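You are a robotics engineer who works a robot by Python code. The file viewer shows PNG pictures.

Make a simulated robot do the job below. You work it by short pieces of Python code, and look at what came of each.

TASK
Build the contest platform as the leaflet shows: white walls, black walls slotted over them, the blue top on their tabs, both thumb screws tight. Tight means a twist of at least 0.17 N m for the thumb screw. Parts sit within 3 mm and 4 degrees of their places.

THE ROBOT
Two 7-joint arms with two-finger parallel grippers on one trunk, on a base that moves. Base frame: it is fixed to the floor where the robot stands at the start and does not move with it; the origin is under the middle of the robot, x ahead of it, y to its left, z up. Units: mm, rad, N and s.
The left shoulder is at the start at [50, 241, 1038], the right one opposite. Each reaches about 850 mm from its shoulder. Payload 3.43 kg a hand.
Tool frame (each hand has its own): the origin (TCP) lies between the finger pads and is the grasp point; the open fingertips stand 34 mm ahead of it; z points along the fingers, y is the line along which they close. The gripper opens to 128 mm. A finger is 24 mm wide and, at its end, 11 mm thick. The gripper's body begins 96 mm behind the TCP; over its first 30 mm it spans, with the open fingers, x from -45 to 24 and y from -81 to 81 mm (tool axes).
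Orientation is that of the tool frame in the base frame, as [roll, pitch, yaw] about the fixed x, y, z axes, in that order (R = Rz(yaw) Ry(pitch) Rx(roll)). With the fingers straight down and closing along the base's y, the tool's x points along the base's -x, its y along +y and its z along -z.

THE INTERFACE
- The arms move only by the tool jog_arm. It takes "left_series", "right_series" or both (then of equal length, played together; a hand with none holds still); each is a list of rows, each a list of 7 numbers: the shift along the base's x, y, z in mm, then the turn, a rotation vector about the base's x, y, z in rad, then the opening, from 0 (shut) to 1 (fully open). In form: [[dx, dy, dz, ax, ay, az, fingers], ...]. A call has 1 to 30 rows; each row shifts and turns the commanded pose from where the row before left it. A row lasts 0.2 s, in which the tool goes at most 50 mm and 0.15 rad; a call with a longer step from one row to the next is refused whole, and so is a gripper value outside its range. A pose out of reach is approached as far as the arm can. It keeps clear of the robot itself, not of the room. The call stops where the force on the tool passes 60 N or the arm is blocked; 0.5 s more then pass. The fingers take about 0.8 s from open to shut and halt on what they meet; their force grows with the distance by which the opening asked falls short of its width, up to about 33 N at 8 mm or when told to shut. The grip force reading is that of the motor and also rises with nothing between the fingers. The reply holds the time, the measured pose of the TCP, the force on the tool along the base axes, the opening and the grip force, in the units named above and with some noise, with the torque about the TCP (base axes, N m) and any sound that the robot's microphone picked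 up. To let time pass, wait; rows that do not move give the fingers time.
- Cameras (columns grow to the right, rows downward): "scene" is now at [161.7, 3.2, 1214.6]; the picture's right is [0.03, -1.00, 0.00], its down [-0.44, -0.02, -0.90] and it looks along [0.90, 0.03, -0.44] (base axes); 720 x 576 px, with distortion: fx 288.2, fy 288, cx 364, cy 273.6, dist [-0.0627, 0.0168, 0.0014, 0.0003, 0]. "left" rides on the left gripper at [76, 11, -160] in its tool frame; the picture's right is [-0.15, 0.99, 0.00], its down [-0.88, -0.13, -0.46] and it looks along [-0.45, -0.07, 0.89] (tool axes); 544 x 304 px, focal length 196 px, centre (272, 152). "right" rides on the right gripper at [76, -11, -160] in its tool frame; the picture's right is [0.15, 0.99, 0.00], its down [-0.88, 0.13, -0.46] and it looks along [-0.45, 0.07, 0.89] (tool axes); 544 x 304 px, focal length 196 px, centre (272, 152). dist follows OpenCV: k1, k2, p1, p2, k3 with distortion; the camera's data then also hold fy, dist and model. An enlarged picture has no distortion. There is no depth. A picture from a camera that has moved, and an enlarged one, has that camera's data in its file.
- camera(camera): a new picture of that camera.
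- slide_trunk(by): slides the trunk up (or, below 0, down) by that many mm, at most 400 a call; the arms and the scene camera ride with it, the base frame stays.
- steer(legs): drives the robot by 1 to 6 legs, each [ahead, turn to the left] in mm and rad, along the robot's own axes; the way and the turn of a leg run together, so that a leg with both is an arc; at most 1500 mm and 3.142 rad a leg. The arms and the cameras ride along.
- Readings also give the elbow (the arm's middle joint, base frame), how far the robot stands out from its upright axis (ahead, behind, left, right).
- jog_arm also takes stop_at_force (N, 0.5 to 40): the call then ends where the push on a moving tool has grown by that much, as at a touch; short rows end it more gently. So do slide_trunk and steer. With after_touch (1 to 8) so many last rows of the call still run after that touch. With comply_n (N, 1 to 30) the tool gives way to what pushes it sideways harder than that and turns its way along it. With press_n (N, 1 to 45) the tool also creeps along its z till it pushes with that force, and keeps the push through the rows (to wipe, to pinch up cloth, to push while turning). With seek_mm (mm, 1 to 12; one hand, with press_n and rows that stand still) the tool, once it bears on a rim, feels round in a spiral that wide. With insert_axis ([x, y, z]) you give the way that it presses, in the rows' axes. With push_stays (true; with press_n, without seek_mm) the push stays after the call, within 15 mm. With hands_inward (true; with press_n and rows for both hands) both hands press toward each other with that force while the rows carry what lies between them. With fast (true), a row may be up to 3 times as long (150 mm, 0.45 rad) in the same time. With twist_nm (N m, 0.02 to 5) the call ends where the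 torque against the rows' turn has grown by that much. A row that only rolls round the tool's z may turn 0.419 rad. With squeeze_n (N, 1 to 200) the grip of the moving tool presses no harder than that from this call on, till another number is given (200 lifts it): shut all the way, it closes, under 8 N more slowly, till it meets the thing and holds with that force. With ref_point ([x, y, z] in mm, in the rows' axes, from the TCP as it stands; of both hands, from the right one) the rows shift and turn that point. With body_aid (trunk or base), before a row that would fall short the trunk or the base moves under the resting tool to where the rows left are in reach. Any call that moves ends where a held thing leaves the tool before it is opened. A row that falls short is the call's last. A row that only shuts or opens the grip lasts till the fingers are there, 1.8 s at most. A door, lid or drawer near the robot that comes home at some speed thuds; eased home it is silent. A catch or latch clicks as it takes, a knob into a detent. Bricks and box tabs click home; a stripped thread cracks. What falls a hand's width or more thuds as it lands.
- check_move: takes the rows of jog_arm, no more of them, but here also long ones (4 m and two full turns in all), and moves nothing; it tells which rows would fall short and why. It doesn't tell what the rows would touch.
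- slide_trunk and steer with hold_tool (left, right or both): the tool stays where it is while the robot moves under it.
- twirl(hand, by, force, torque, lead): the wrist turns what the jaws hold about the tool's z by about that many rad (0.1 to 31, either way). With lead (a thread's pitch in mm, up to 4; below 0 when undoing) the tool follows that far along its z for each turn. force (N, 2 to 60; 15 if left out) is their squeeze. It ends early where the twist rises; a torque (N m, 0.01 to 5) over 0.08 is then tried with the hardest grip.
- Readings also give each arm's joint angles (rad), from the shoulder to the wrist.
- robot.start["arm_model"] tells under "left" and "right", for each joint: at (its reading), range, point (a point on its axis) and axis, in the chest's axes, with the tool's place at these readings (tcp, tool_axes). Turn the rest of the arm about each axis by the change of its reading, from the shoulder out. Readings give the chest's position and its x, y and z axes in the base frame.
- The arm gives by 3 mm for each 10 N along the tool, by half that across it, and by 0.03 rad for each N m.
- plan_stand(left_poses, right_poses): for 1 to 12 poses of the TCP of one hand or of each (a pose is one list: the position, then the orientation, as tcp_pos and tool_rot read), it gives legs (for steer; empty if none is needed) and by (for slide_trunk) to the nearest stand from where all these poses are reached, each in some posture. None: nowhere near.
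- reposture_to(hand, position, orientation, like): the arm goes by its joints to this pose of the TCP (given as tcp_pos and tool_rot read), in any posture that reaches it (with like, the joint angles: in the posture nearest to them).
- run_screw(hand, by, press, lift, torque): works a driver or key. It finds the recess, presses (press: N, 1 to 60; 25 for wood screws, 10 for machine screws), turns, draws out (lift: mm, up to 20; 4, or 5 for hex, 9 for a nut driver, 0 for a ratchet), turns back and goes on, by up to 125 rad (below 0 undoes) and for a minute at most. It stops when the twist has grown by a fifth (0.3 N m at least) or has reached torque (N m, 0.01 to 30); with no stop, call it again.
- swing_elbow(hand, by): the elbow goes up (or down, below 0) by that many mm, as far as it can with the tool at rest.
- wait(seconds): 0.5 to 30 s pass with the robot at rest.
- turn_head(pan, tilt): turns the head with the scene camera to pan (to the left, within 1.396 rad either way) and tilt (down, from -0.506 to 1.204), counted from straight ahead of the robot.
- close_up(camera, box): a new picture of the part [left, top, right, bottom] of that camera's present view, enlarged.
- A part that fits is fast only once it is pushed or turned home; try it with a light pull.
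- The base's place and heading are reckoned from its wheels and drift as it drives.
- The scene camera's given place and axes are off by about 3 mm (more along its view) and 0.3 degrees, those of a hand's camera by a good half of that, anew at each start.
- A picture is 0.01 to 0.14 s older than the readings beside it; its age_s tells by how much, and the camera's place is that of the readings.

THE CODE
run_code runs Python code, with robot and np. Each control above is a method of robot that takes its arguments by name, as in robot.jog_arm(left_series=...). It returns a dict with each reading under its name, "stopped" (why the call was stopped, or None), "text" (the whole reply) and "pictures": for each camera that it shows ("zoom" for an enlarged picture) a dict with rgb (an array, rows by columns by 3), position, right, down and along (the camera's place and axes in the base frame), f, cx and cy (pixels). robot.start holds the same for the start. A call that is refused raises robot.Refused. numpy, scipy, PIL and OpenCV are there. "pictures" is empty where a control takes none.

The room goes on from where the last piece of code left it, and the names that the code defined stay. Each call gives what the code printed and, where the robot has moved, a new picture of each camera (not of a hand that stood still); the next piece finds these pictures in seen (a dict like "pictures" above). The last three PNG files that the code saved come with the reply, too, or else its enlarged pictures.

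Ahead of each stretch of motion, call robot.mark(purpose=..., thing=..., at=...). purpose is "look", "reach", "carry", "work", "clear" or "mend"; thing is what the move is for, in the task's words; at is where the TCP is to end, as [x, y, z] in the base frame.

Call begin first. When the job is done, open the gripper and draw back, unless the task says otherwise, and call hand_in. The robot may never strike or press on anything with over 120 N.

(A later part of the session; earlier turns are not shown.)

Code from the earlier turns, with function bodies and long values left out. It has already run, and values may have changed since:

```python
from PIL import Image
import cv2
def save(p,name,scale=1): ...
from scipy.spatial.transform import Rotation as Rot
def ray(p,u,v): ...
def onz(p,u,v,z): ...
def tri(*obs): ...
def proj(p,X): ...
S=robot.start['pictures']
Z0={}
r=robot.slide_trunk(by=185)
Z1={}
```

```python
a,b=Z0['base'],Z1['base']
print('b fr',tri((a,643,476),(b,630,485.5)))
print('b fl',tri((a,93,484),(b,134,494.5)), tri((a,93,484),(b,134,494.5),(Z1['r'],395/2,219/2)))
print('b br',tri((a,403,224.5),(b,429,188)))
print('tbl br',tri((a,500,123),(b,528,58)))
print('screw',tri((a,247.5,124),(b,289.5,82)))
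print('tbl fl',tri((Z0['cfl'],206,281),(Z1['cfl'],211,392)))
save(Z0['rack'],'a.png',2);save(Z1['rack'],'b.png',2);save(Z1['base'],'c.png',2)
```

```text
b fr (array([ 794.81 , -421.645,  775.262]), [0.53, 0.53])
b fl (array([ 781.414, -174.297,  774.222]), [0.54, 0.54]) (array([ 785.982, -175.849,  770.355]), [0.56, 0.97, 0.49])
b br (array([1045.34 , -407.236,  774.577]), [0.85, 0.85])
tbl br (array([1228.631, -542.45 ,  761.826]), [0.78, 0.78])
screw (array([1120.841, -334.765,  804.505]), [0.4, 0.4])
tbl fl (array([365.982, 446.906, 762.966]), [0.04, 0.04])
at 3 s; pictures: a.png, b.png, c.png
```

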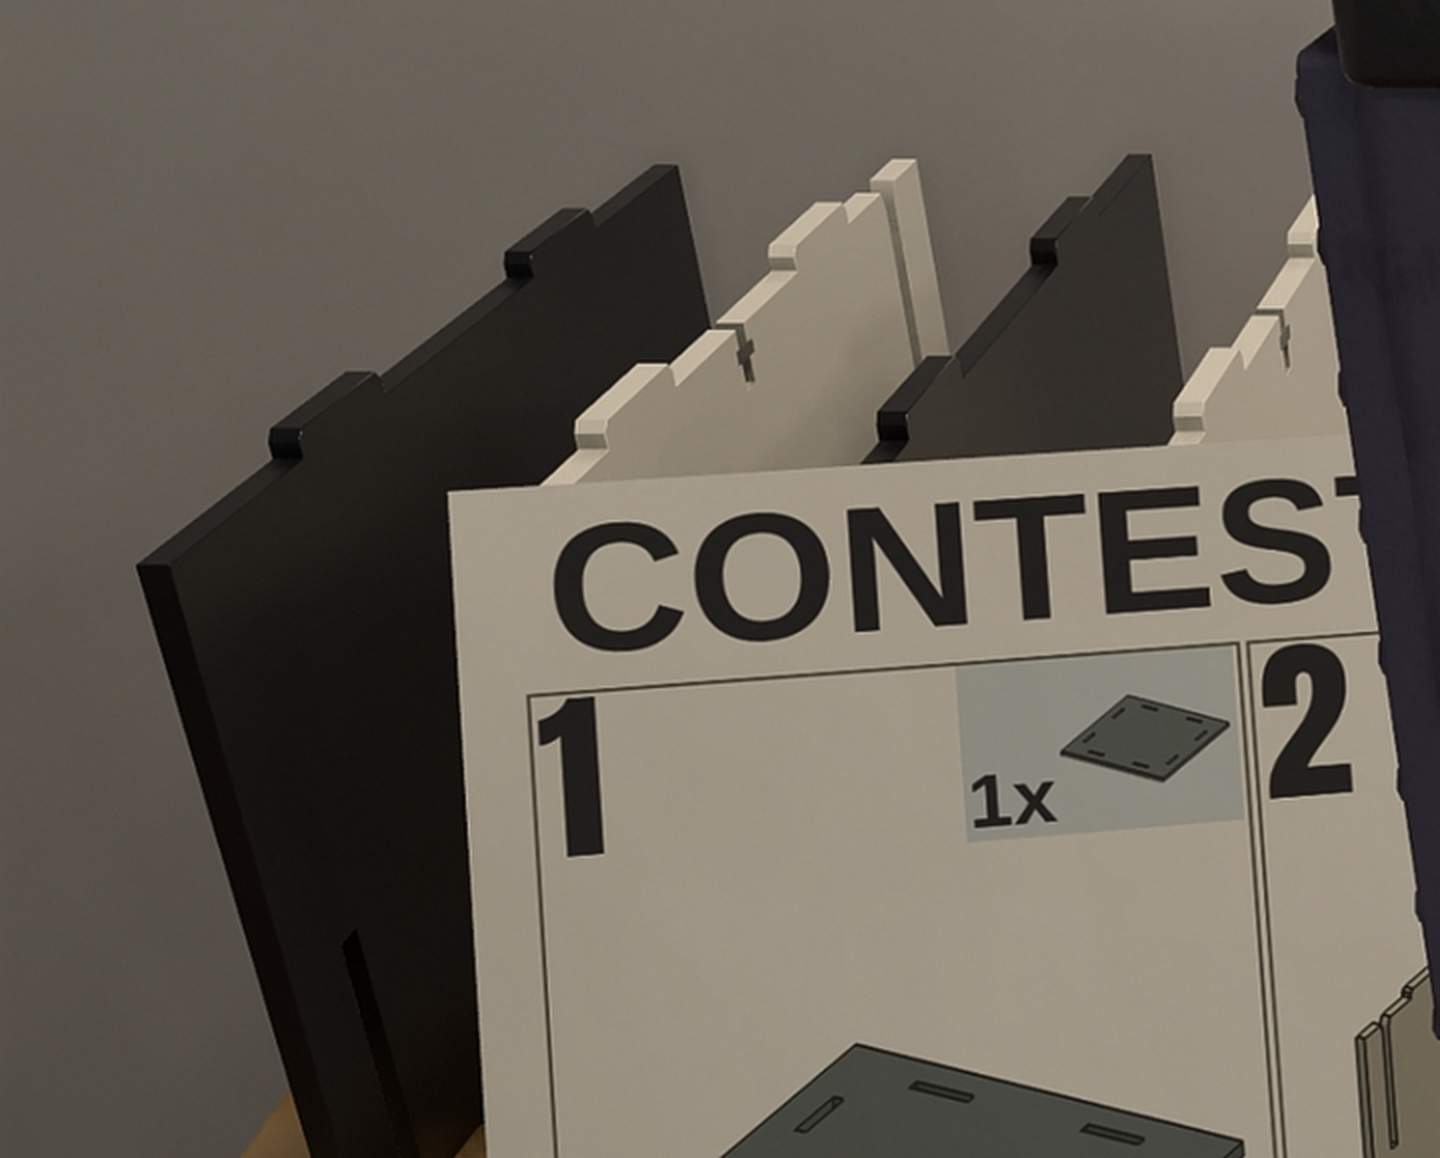

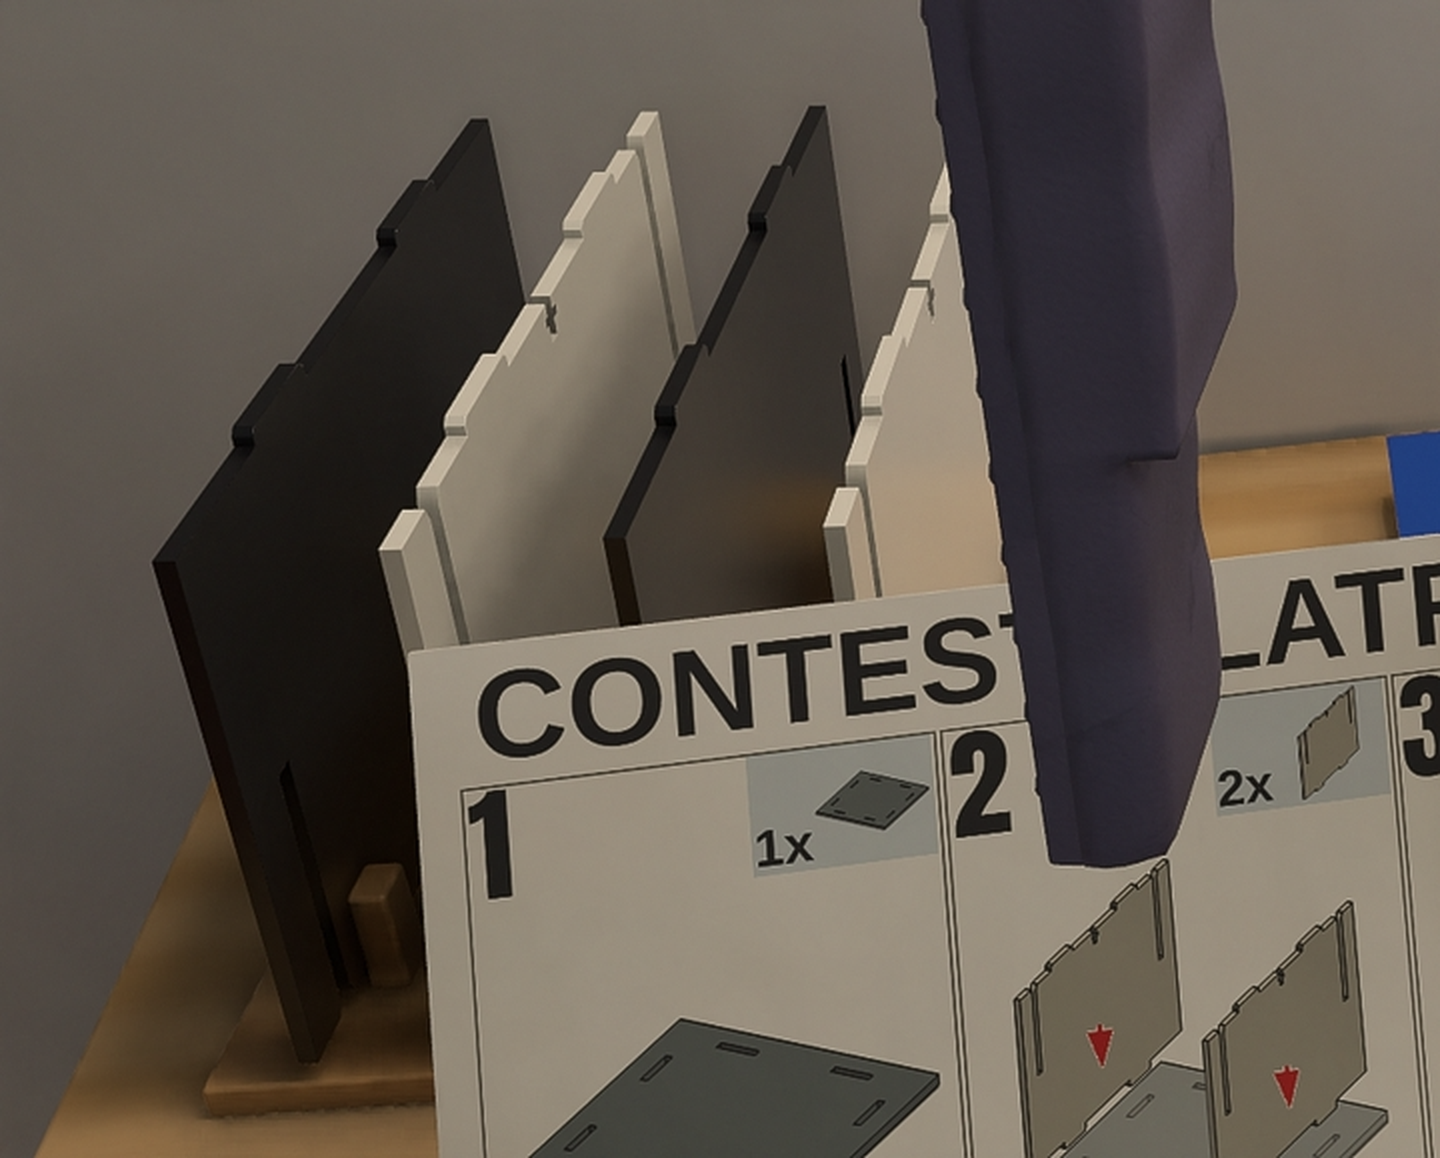

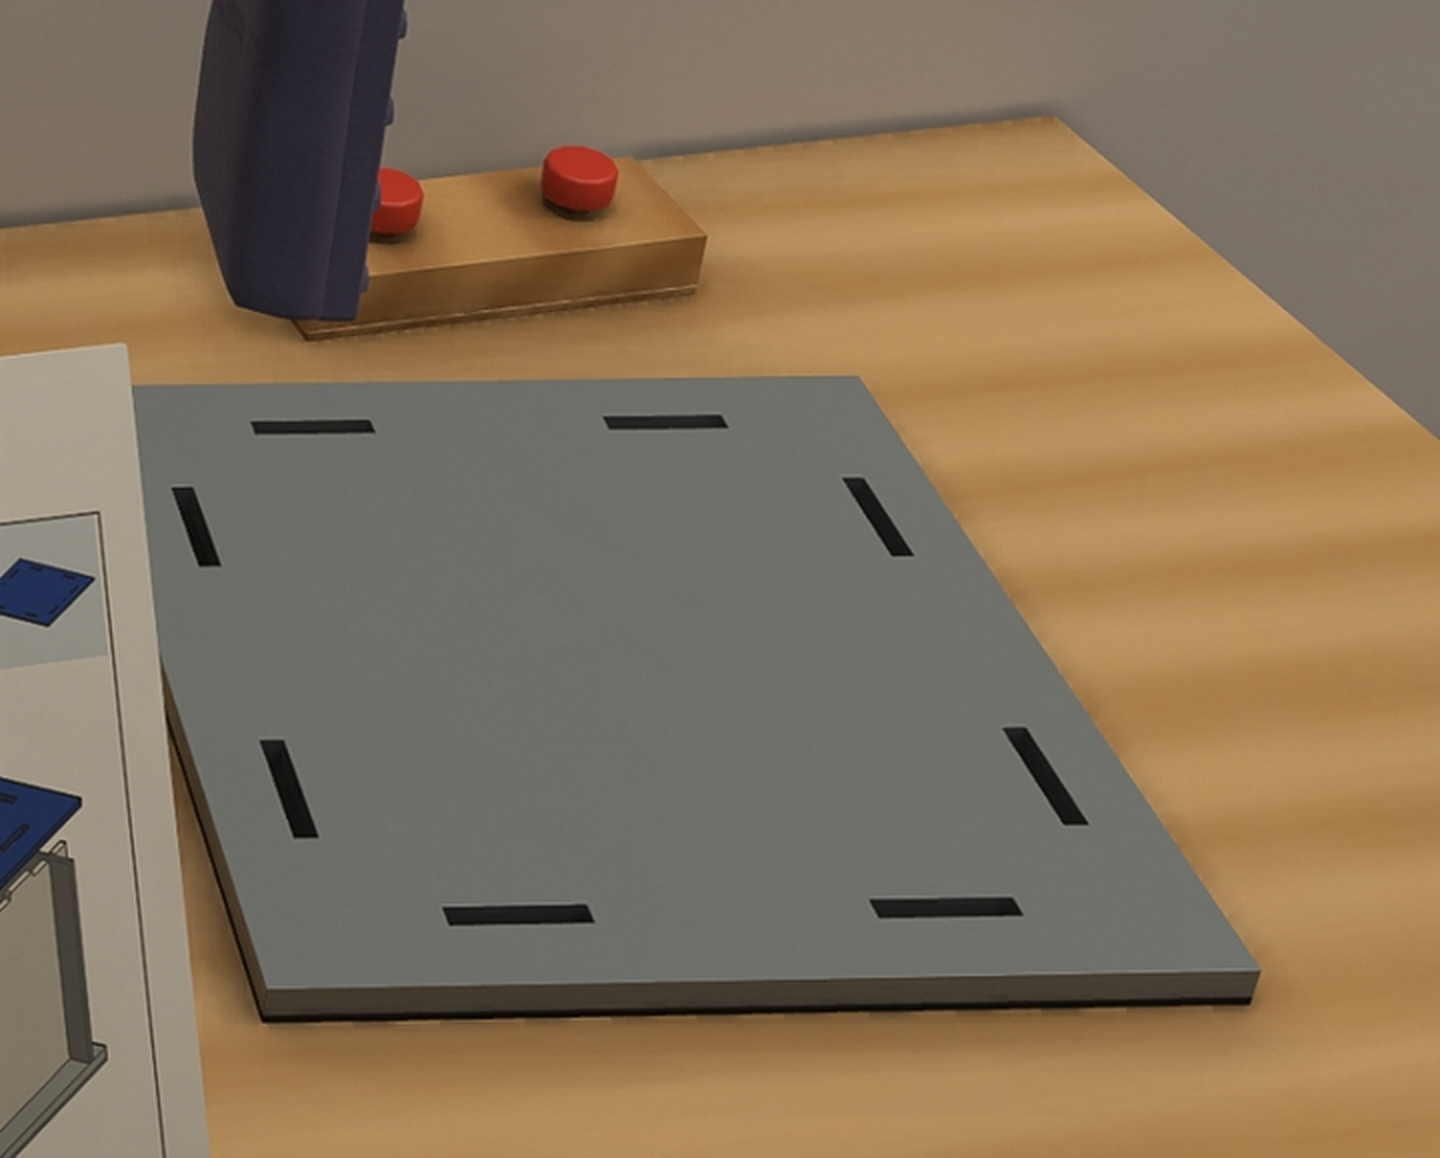

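```python
a,b=Z0['rack'],Z1['rack']
def T2(pa,pb): return tri((a,pa[0]/2,pa[1]/2),(b,pb[0]/2,pb[1]/2))
print('B1 near L',T2((137,566),(153,562)),'R',T2((169,565),(174,561)))
print('B1 far R',T2((679,165),(488,119)))
print('W1 far R',T2((916,159),(657,112)))
print('B2 far R',T2((1151,154),(825,106)))
print('B1 slot top',T2((356,929),(289,760)))
print('leaf tl',T2((447,491),(409,652)))
print('B1 bottom', tri((Z0['rack2'],205,423),(b,318/2,1062/2)))
zt=975
for n,uv in dict(B1n=(163.5,562),B1f=(480,119),W1n=(390,548),W1f=(649,112),B2n=(614,539),B2f=(817,106),W2n=(834,527),W2m=(921,286),W1m=(539,301)).items(): print(n,onz(b,uv[0]/2,uv[1]/2,zt))
b=Z1['base']
slots={'Nl':[(442,907),(588,904),(595,922),(448,925)],'Nr':[(869,899),(1013,897),(1023,915),(878,918)],
'Fl':[(250,421),(371,420),(376,432),(254,434)],'Fr':[(602,417),(722,415),(728,428),(608,429)],
'Ln':[(260,741),(284,740),(319,837),(294,838)],'Lf':[(171,488),(192,487),(221,566),(199,567)],
'Rn':[(1003,728),(1026,727),(1089,824),(1064,825)],'Rf':[(842,478),(863,477),(914,555),(892,556)]}
for n,c in slots.items():
    P=np.array([onz(b,u/2,v/2,774) for u,v in c]); print(n,P.mean(0),[round(np.linalg.norm(P[i]-P[(i+1)%4]),1) for i in range(4)])
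b=Z1['blue']
for z in (780,800,810,820):
    P=[onz(b,100.5,200,z),onz(b,500,156,z)];print(z,P,np.linalg.norm(P[0]-P[1]),onz(Z1['r'],441/2,289/2,z))
print('leaf tr',onz(b,662,204,1025))
```

```text
B1 near L (array([701.477, 440.024, 970.51 ]), [0.21, 0.21]) R (array([702.285, 434.696, 970.41 ]), [0.33, 0.33])
B1 far R (array([949.437, 465.98 , 971.361]), [0.44, 0.44])
W1 far R (array([956.74 , 408.636, 971.332]), [0.44, 0.44])
B2 far R (array([963.442, 350.855, 971.246]), [0.41, 0.41])
B1 slot top (array([729.308, 441.716, 877.326]), [0.1, 0.1])
leaf tl (array([ 597.225,  305.132, 1030.444]), [0.07, 0.07])
B1 bottom (array([705.212, 442.959, 782.216]), [0.63, 0.63])
B1n [695.796 432.859 975.   ]
B1f [942.434 465.217 975.   ]
W1n [703.72  376.242 975.   ]
W1f [949.641 408.364 975.   ]
B2n [709.61  318.486 975.   ]
B2f [956.163 351.005 975.   ]
W2n [716.82  261.665 975.   ]
W2m [838.681 276.703 975.   ]
W1m [825.934 391.503 975.   ]
Nl [ 809.236 -242.009  774.   ] [np.float64(37.6), np.float64(6.2), np.float64(37.6), np.float64(6.2)]
Nr [ 815.576 -351.625  774.   ] [np.float64(37.1), np.float64(6.3), np.float64(37.3), np.float64(6.6)]
Fl [1013.785 -229.198  774.   ] [np.float64(37.7), np.float64(6.1), np.float64(37.9), np.float64(6.6)]
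Fr [1019.919 -338.824  774.   ] [np.float64(37.7), np.float64(6.7), np.float64(37.3), np.float64(6.2)]
Ln [ 853.268 -192.204  774.   ] [np.float64(6.6), np.float64(36.8), np.float64(6.6), np.float64(36.8)]
Lf [ 963.474 -185.078  774.   ] [np.float64(6.4), np.float64(37.0), np.float64(6.5), np.float64(37.0)]
Rn [ 865.336 -395.667  774.   ] [np.float64(6.5), np.float64(37.2), np.float64(6.7), np.float64(37.2)]
Rf [ 975.526 -388.761  774.   ] [np.float64(6.6), np.float64(36.9), np.float64(6.6), np.float64(36.9)]
780 [array([1039.26 ,  172.864,  780.   ]), array([1097.122,  -78.513,  780.   ])] 257.9502200605878 [ 836.483 -136.376  780.   ]
800 [array([1010.945,  167.388,  800.   ]), array([1066.939,  -75.876,  800.   ])] 249.62521699263283 [ 821.189 -136.641  800.   ]
810 [array([996.787, 164.65 , 810.   ]), array([1051.847,  -74.557,  810.   ])] 245.46271545865534 [ 813.542 -136.773  810.   ]
820 [array([982.629, 161.912, 820.   ]), array([1036.755,  -73.239,  820.   ])] 241.30021392467776 [ 805.895 -136.905  820.   ]
leaf tr [ 697.176 -105.079 1025.   ]
at 3 s; pictures: none, as the robot has not moved
```

```python
def Rdown(yaw,tilt=0):
    # fingers down, camera toward -x for yaw 0; tilt>0 leans fingers ahead
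    return Rot.from_euler('z',yaw)*Rot.from_euler('y',-tilt)*Rot.from_matrix(np.diag([-1,1,-1.]))
def pose(p,R): return [float(x) for x in list(p)+list(R.as_euler('xyz'))]
def ps(**k):
    try:
        r=robot.plan_stand(**k); print(r['text'])
    except Exception as e: print('ERR',e)
ps(right_poses=[pose([1120,-335,830],Rdown(0))])
ps(left_poses=[pose([826,453,950],Rdown(.13))])
ps(left_poses=[pose([826,453,950],Rdown(.13)),pose([920,-392,950],Rdown(.06)),pose([1017,-284,950],Rdown(.06-1.57))])
ps(left_poses=[pose([826,453,950],Rdown(.13)),pose([920,-392,950],Rdown(.06)),pose([1017,-284,950],Rdown(.06-1.57))],right_poses=[pose([1120,-335,830],Rdown(0))])
p=robot.close_up(camera='left',box=[140,0,340,112])['pictures']['zoom'];save(p,'a.png',2)
print(onz(S['left'],200,35,0),onz(S['left'],262,25,0),onz(S['right'],355,12,0),onz(S['right'],283,3,0))
```

```text
legs: [[0.0, -0.785], [530.3, 0.0], [0.0, 2.356]]
by: -300.0
legs: [[0.0, 0.321], [237.2, 0.0], [0.0, -0.845]]
by: 0.0
legs: None
by: None
legs: None
by: None
[ 137.206 -232.643    0.   ] [141.245 108.287   0.   ] [ 97.262 256.677   0.   ] [ 114.917 -120.17     0.   ]
at 3 s; pictures: scene, a.png
```

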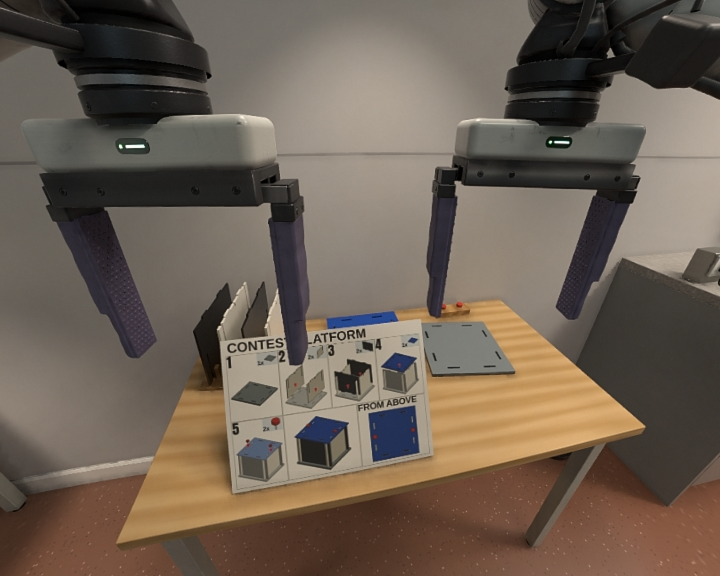

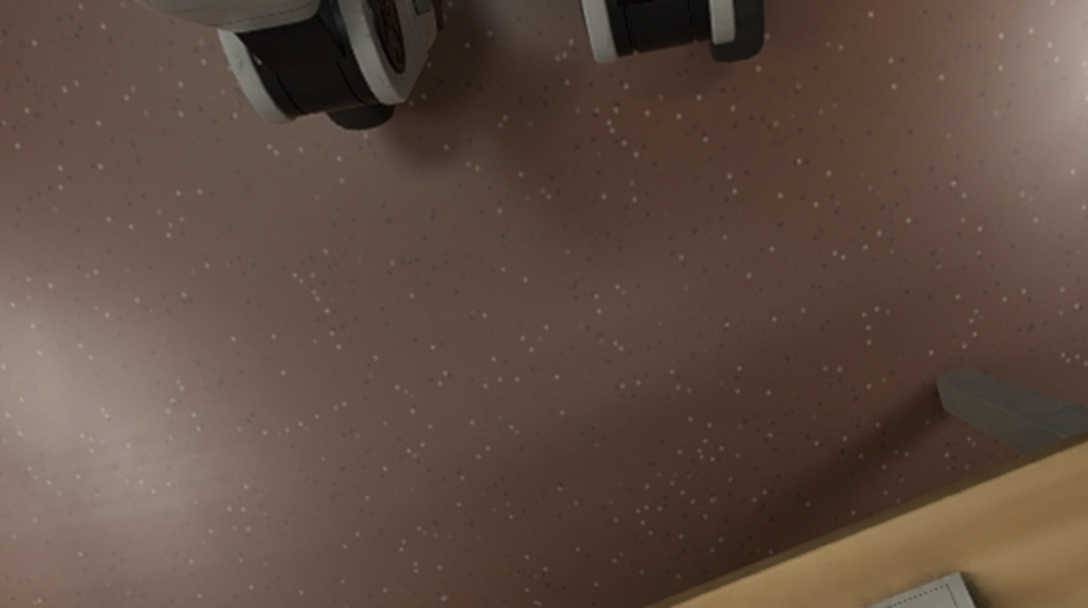

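```python
from scipy.optimize import least_squares
AM=robot.start['arm_model']
def rodr(a,t):
    K=np.array([[0,-a[2],a[1]],[a[2],0,-a[0]],[-a[1],a[0],0]]);return np.eye(3)+np.sin(t)*K+(1-np.cos(t))*K@K
_AM={h:dict(at=np.array(m['at']),pt=np.array(m['point']),ax=np.array([np.array(a)/np.linalg.norm(a) for a in m['axis']]),tcp=np.array(m['tcp']),R=np.array(m['tool_axes']).T,rg=np.array(m['range'])) for h,m in AM.items()}
def fk(h,q):
    m=_AM[h];R=np.eye(3);t=np.zeros(3);P=[];A=[]
    for i in range(7):
        p=m['pt'][i];P.append(R@p+t);A.append(R@m['ax'][i])
        Ri=rodr(m['ax'][i],q[i]-m['at'][i]);t=t+R@(p-Ri@p);R=R@Ri
    return R@m['tcp']+t,R@m['R'],np.array(P),np.array(A)
def ik(h,p,R,q0,it=120,mar=0.03):
    m=_AM[h];q=np.array(q0,float);lo=m['rg'][:,0]+mar;hi=m['rg'][:,1]-mar;q=np.clip(q,lo,hi)
    for k in range(it):
        t,Rc,P,A=fk(h,q)
        e=np.r_[(p-t)/300,cv2.Rodrigues(R@Rc.T)[0].ravel()]
        if np.linalg.norm(e)<1e-3:break
        J=np.r_[np.cross(A,t-P).T/300,A.T]
        e2=e*min(1,0.3/np.linalg.norm(e))
        dq=J.T@np.linalg.solve(J@J.T+2e-3*np.eye(6),e2)
        bl=((q>=hi)&(dq>0))|((q<=lo)&(dq<0))
        if bl.any():
            J[:,bl]=0;dq=J.T@np.linalg.solve(J@J.T+2e-3*np.eye(6),e2)
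        q=np.clip(q+dq,lo,hi)
    return q,np.linalg.norm(e)
def ikw(h,p,R,st,q0=None):
    Rz=Rot.from_euler('z',st[2]).as_matrix();c=np.array([st[0],st[1],st[3]])
    q,e=ik(h,Rz.T@(np.array(p)-c),Rz.T@R.as_matrix(),_AM[h]['at'] if q0 is None else q0)
    return q,e,Rz@fk(h,q)[2][3]+c
m=_AM['left'];print(np.linalg.norm(m['pt'][3]-m['pt'][1]),np.linalg.norm(m['pt'][5]-m['pt'][3]))
for e in (0.04,0.2,0.4,0.6,1.):
    q=m['at'].copy();q[3]=e;P=fk('left',q)[2];print(e,np.linalg.norm(P[5]-P[1]))
U=np.array([.975,.222,0]);V=np.array([-.222,.975,0])
for u in (750,800,850,900,950,1000):
    print(u,end=' ');ps(left_poses=[pose(u*U+(-300+241)*V+[0,0,990],Rdown(.224))],right_poses=[pose(u*U+(-300-241)*V+[0,0,990],Rdown(.224))])
```

```text
310.6949790389282 300.67715244095285
0.04 610.741202063319
0.2 611.0071514743792
0.4 605.8471213610135
0.6 594.6353570902301
1.0 554.5645293571305
750 legs: [[300.0, 0.0], [0.0, 0.262]]
by: 0.0
800 legs: [[0.0, -0.38], [403.9, 0.0], [0.0, 0.642]]
by: 0.0
850 legs: [[0.0, -0.38], [403.9, 0.0], [0.0, 0.642]]
by: 0.0
900 legs: [[0.0, -0.38], [403.9, 0.0], [0.0, 0.642]]
by: 0.0
950 legs: None
by: None
1000 legs: None
by: None
at 3 s; pictures: scene
```

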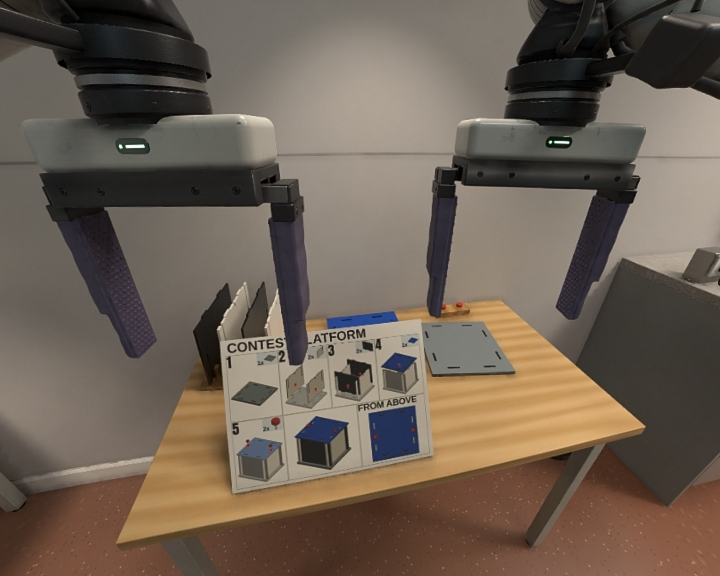

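```python
for x in (-900,-1100,-1300,-1600):
    print(x,end=' ');ps(left_poses=[pose([x,0,990],Rdown(3.14))])
for y in (900,1100,1300,1600):
    print(y,end=' ');ps(left_poses=[pose([-200,y,990],Rdown(1.57))])
def crop(p,box,s,name):
    im=Image.fromarray(p['rgb']).crop(box);im=im.resize((int(im.width*s),int(im.height*s)),Image.LANCZOS);im.save(name)
crop(S['left'],(130,0,330,80),6,'a.png');crop(S['right'],(230,0,430,80),6,'b.png')
```

```text
-900 legs: [[-525.0, 0.0]]
by: 0.0
-1100 legs: [[0.0, 0.464], [-670.8, 0.0], [0.0, -0.202]]
by: 0.0
-1300 legs: [[0.0, 0.494], [-1107.4, 0.0], [0.0, -0.494]]
by: 0.0
-1600 legs: [[0.0, 0.49], [-1275.0, 0.0], [0.0, 0.033]]
by: 0.0
900 legs: [[0.0, -1.25], [-237.2, 0.0], [0.0, 1.25]]
by: 0.0
1100 legs: [[0.0, -1.03], [-437.3, 0.0], [0.0, 1.03]]
by: 0.0
1300 legs: [[0.0, -1.326], [-618.5, 0.0], [0.0, 1.326]]
by: 0.0
1600 legs: [[0.0, -1.405], [-912.4, 0.0], [0.0, 1.405]]
by: 0.0
at 3 s; pictures: scene, a.png, b.png
```

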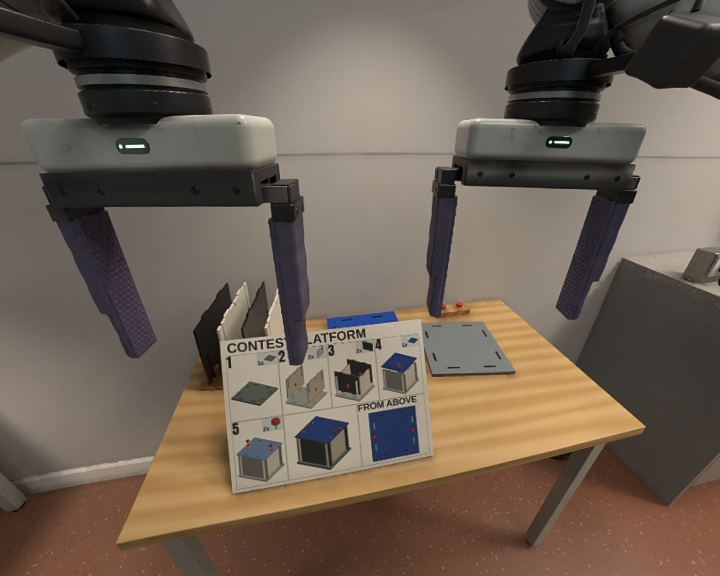

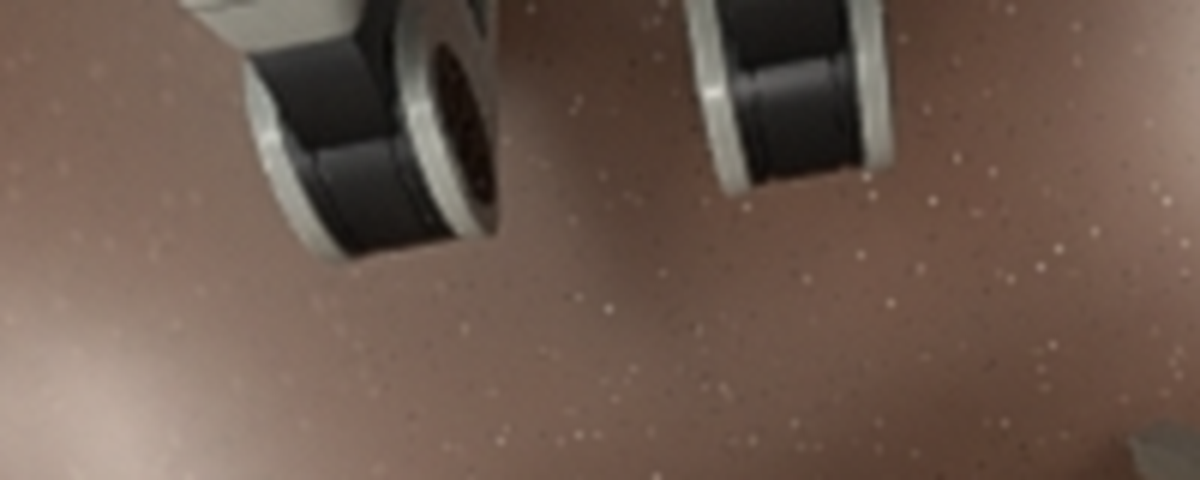

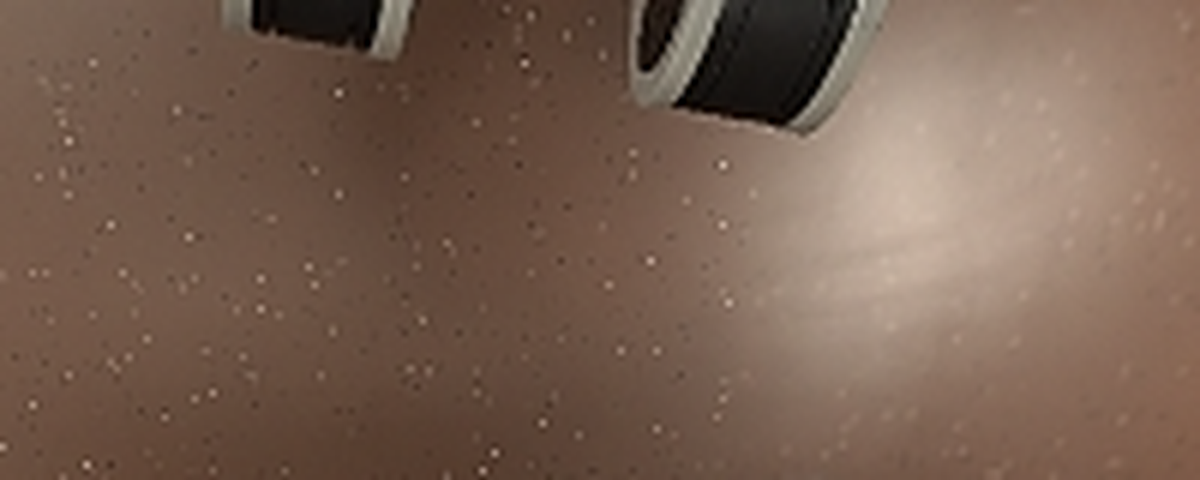

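```python
import time
def stand_of(r,cur=(2.0,1.6,0.002)):
    x,y,h=cur
    for a,t in r['legs']:
        if abs(t)<1e-6: x+=a*np.cos(h);y+=a*np.sin(h)
        else: x+=a/t*(np.sin(h+t)-np.sin(h));y+=-a/t*(np.cos(h+t)-np.cos(h))
        h+=t
    return x,y,h
fr=onz(Z0['cfr'],464,302,762);print(fr,fr@U,np.array([366,447,0])@U)
rng=np.random.default_rng(0);ST=set();t0=time.time()
for i in range(60):
    v=rng.uniform(-450,-150);d=rng.uniform(-250,250);z=rng.choice([990,820,860]);u=rng.uniform(880,960)
    r=robot.plan_stand(left_poses=[pose(min(u+d,1040)*U+(v+200)*V+[0,0,z],Rdown(.224))],right_poses=[pose(min(u-d,1040)*U+(v-200)*V+[0,0,z],Rdown(.224))])
    if r['legs'] is not None:
        x,y,h=stand_of(r);ST.add((round(h-.224,2),float(r['by']),round(456-(x*U[0]+y*U[1])),round(x*V[0]+y*V[1])))
    if time.time()-t0>60:break
print(i)
for s_ in sorted(ST):print([float(x) for x in s_])
```

```text
[ 624.692 -677.689  762.   ] 458.6280638580919 456.08399999999995
59
[-0.22, -100.0, 154.0, -374.0]
[-0.22, 0.0, 154.0, -374.0]
[0.04, -100.0, 121.0, -228.0]
[0.04, 0.0, 121.0, -228.0]
[0.3, 0.0, 170.0, -447.0]
at 3 s; pictures: scene
```

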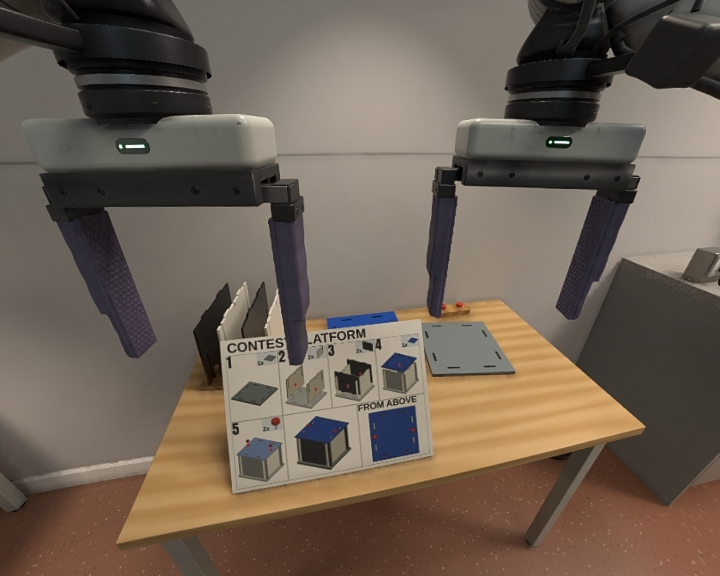

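```python
t0=time.time()
for i in range(90):
    v=rng.uniform(-350,50);z=rng.choice([990,860]);u=rng.uniform(930,1090);w=rng.uniform(0,330)
    u=u-w*0.4
    r=robot.plan_stand(left_poses=[pose(u*U+(v+w)*V+[0,0,z],Rdown(.224)),pose(u*U+(v-w)*V+[0,0,z],Rdown(.224))])
    if r['legs'] is not None:
        x,y,h=stand_of(r);ST.add((round(h-.224,2),float(r['by']),round(456-(x*U[0]+y*U[1])),round(x*V[0]+y*V[1])))
    if time.time()-t0>70:break
print(i,time.time()-t0)
for s_ in sorted(ST):print([float(x) for x in s_])
```

```text
89 21.346485137939453
[-1.79, -300.0, 161.0, -65.0]
[-1.79, -100.0, -297.0, 600.0]
[-1.79, -100.0, 218.0, 25.0]
[-1.79, 0.0, -297.0, 600.0]
[-1.79, 0.0, 218.0, 25.0]
[-1.27, -300.0, 194.0, -211.0]
[-1.27, -100.0, 211.0, -284.0]
[-1.27, -100.0, 218.0, 25.0]
[-1.27, -100.0, 234.0, -48.0]
[-1.27, -100.0, 251.0, -121.0]
[-1.27, 0.0, 211.0, -284.0]
[-1.27, 0.0, 218.0, 25.0]
[-1.27, 0.0, 227.0, -357.0]
[-1.27, 0.0, 234.0, -48.0]
[-1.27, 0.0, 251.0, -121.0]
[-0.75, -100.0, 211.0, -284.0]
[-0.75, 0.0, 211.0, -284.0]
[-0.75, 0.0, 234.0, -48.0]
[-0.74, 0.0, 227.0, -357.0]
[-0.74, 0.0, 243.0, -430.0]
[-0.48, -100.0, 194.0, -211.0]
[-0.48, 0.0, 194.0, -211.0]
[-0.22, -100.0, 154.0, -374.0]
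[-0.22, 0.0, 154.0, -374.0]
[0.04, -100.0, 121.0, -228.0]
[0.04, 0.0, 121.0, -228.0]
[0.3, 0.0, 170.0, -447.0]
at 3 s; pictures: scene
```

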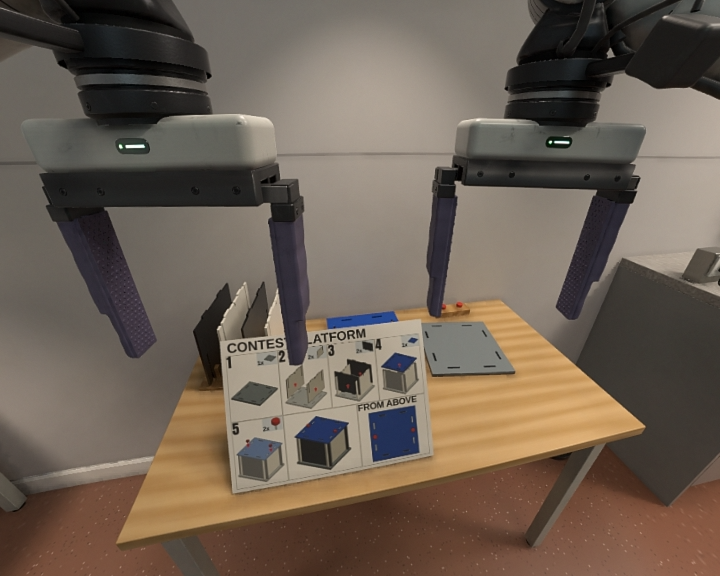

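```python
def mkst(d,v,th,z=1223):
    c=(456-d)*U+v*V;return (c[0],c[1],.224+th,z)
def dist(h,p,R,st):
    sh=np.array([st[0],st[1],st[3]])+Rot.from_euler('z',st[2]).apply([50,241 if h=='left' else -241,0])
    return np.linalg.norm(np.array(p)-R.apply([0,0,236])-sh)
for d,th in ((160,-.22),(194,-.48),(211,-.75),(215,-1.0),(211,-1.27)):
  for tilt in (0,.26,.44):
    best=None
    PS=[([826,453,955],.13),([826,453,1030],.13),([920,-392,950],.06),([1017,-284,950],.06-1.57),([1017,-284,1160],.06-1.57),([812,-297,1160],.06-1.57)]
    for v in range(-450,-100,10):
        st=mkst(d,v,th);D=[dist('left',p,Rdown(y,tilt),st) for p,y in PS]
        if best is None or max(D)<best[0]:best=(max(D),v,np.round(D))
    st=mkst(d,best[1],th)
    print(d,th,tilt,best[1],best[2],[round(float(ikw('left',p,Rdown(y,tilt),st)[1]),3) for p,y in PS])
```

```text
160 -0.22 0 -380 [657. 657. 598. 636. 658. 486.] [0.27, 1.02, 0.001, 0.094, 0.273, 0.0]
160 -0.22 0.26 -400 [629. 629. 536. 605. 626. 443.] [0.089, 0.36, 0.001, 0.0, 0.043, 0.0]
160 -0.22 0.44 -400 [605. 603. 507. 596. 612. 424.] [0.0, 0.0, 0.001, 0.0, 0.001, 0.0]
194 -0.48 0 -350 [643. 644. 581. 617. 639. 470.] [0.268, 0.125, 0.0, 0.014, 0.121, 0.0]
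194 -0.48 0.26 -360 [610. 610. 528. 590. 611. 432.] [0.001, 0.001, 0.001, 0.0, 0.001, 0.0]
194 -0.48 0.44 -370 [595. 592. 492. 576. 592. 406.] [0.0, 0.0, 0.001, 0.0, 0.0, 0.0]
211 -0.75 0 -300 [621. 622. 564. 594. 618. 454.] [0.025, 0.027, 0.0, 0.001, 0.019, 0.0]
211 -0.75 0.26 -310 [590. 589. 512. 566. 588. 412.] [0.0, 0.001, 0.0, 0.0, 0.0, 0.0]
211 -0.75 0.44 -310 [568. 565. 485. 555. 572. 389.] [0.0, 0.0, 0.0, 0.001, 0.0, 0.0]
215 -1.0 0 -240 [599. 600. 553. 578. 602. 443.] [0.0, 0.0, 0.001, 0.0, 0.0, 0.0]
215 -1.0 0.26 -250 [569. 568. 502. 547. 570. 399.] [0.0, 0.0, 0.0, 0.0, 0.0, 0.0]
215 -1.0 0.44 -250 [548. 545. 477. 535. 553. 374.] [0.0, 0.001, 0.0, 0.0, 0.001, 0.001]
211 -1.27 0 -180 [588. 589. 537. 560. 585. 429.] [0.0, 0.0, 0.0, 0.001, 0.0, 0.0]
211 -1.27 0.26 -180 [552. 552. 496. 534. 557. 390.] [0.001, 1.983, 0.0, 0.001, 0.0, 0.0]
211 -1.27 0.44 -180 [532. 529. 473. 521. 539. 364.] [0.0, 1.99, 0.0, 0.0, 0.0, 0.0]
at 3 s; pictures: none, as the robot has not moved
```

```python
th=-0.98;ch=318
x=2+ch*np.cos(.002+th/2);y=1.6+ch*np.sin(.002+th/2);st=(x,y,.002+th,1223)
print(st,456-(x*U[0]+y*U[1]),x*V[0]+y*V[1],[round(dist('left',p,Rdown(yw),st)) for p,yw in PS])
robot.mark(purpose='reach',thing='white wall (stand beside the table)',at=[586,-365,1263])
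r=robot.steer(legs=[[float(ch*(th/2)/np.sin(th/2)),th]])
print(r['stopped'])
r=robot.turn_head(pan=1.1,tilt=0.78)
print(r['text'])
```

```text
(np.float64(282.88060573983915), np.float64(-147.49756979649618), -0.978, 1223) 212.93586989847898 -206.60962502582805 [598, 599, 532, 557, 582, 424]
None
time_s: 7.8
left_tcp_pos: [575.5, -375.3, 1262.7]
left_tool_rot: [3.141, 0.002, 2.13]
left_contact_force: [0.3, -0.9, 0.4]
left_ft_torque: [0.02, 0.01, 0.01]
left_gripper_width: 127.9
left_finger_force: 0.0
left_joint angles: [2.084, 0.562, -1.274, 1.751, 2.155, -2.007, 1.389]
left_elbow: [760.9, -184.8, 1363.2]
right_tcp_pos: [389.8, -575.5, 1264.9]
right_tool_rot: [3.141, 0.002, 2.131]
right_contact_force: [0.5, 0.5, -0.7]
right_ft_torque: [0.0, 0.04, 0.01]
right_gripper_width: 128.1
right_finger_force: 0.1
right_joint angles: [2.079, 0.49, -1.375, 1.494, -1.115, 2.012, -1.988]
right_elbow: [124.5, -595.0, 1362.7]
trunk travel left (down, up): [-395.0, 6.0]
robot x, y, heading: [281.6, -148.6, -1.007]
stands out: [465.0, 280.0, 457.0, 437.0]
chest position: [279.5, -149.7, 1222.9]
chest axes: [[0.5317, -0.8469, 0.0], [0.8469, 0.5317, 0.0], [0.0, 0.0, 1.0]]
head pan, tilt: [1.098, 0.778]
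at 8 s; pictures: scene, right, left
```

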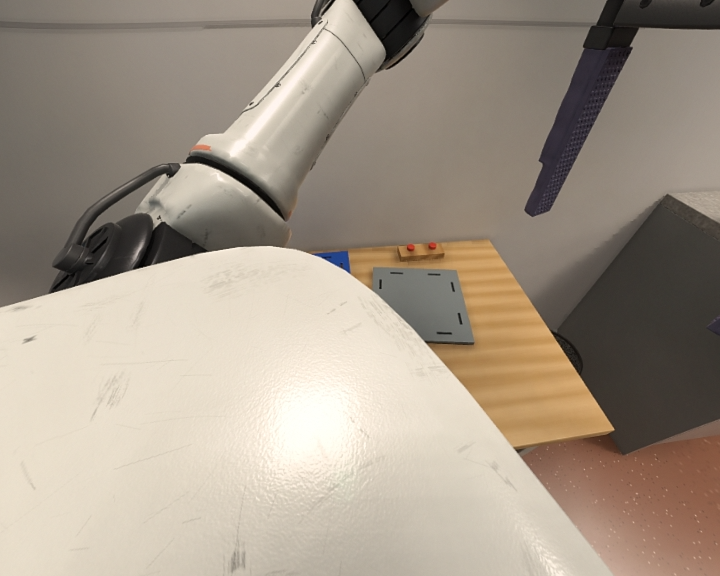

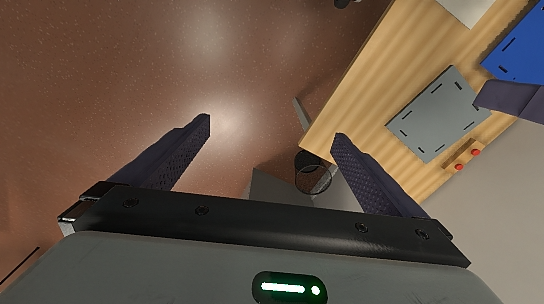

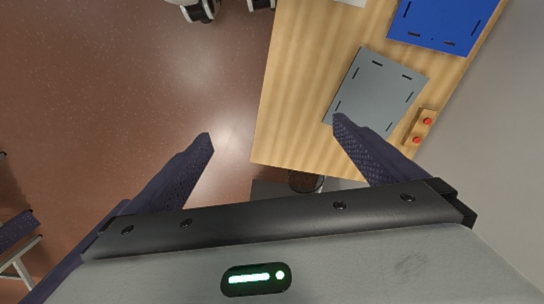

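```python
S2=seen
print({k:v for k,v in S2['scene'].items() if k!='rgb'})
def zoom(cam,box,name=None,s=1):
    p=robot.close_up(camera=cam,box=[int(round(x)) for x in box])['pictures']['zoom']
    if name: save(p,name,s)
    return p
Z2={}
Z2['s']=zoom('scene',[355,235,495,347],'a.png',2)
Z2['l']=zoom('left',[310,0,500,155],'b.png',2)
Z2['r']=zoom('right',[370,55,510,180],'c.png',2)
for k,p in Z2.items():print(k,p['rgb'].shape,p['f'])
```

```text
{'position': array([ 397.7, -201.1, 1371.7]), 'right': array([ 0.088, -0.996,  0.   ]), 'down': array([-0.699, -0.062, -0.712]), 'along': array([ 0.709,  0.063, -0.702]), 'f': 288.2, 'cx': 364.0, 'cy': 273.6, 'fy': 288.0, 'dist': array([-0.063,  0.017,  0.001,  0.   ,  0.   ]), 'model': 'radial', 'age_s': 0.053}
s (579, 720, 3) 1460.7
l (304, 544, 3) 385.0
r (304, 544, 3) 477.4
at 8 s; pictures: a.png, b.png, c.png
```

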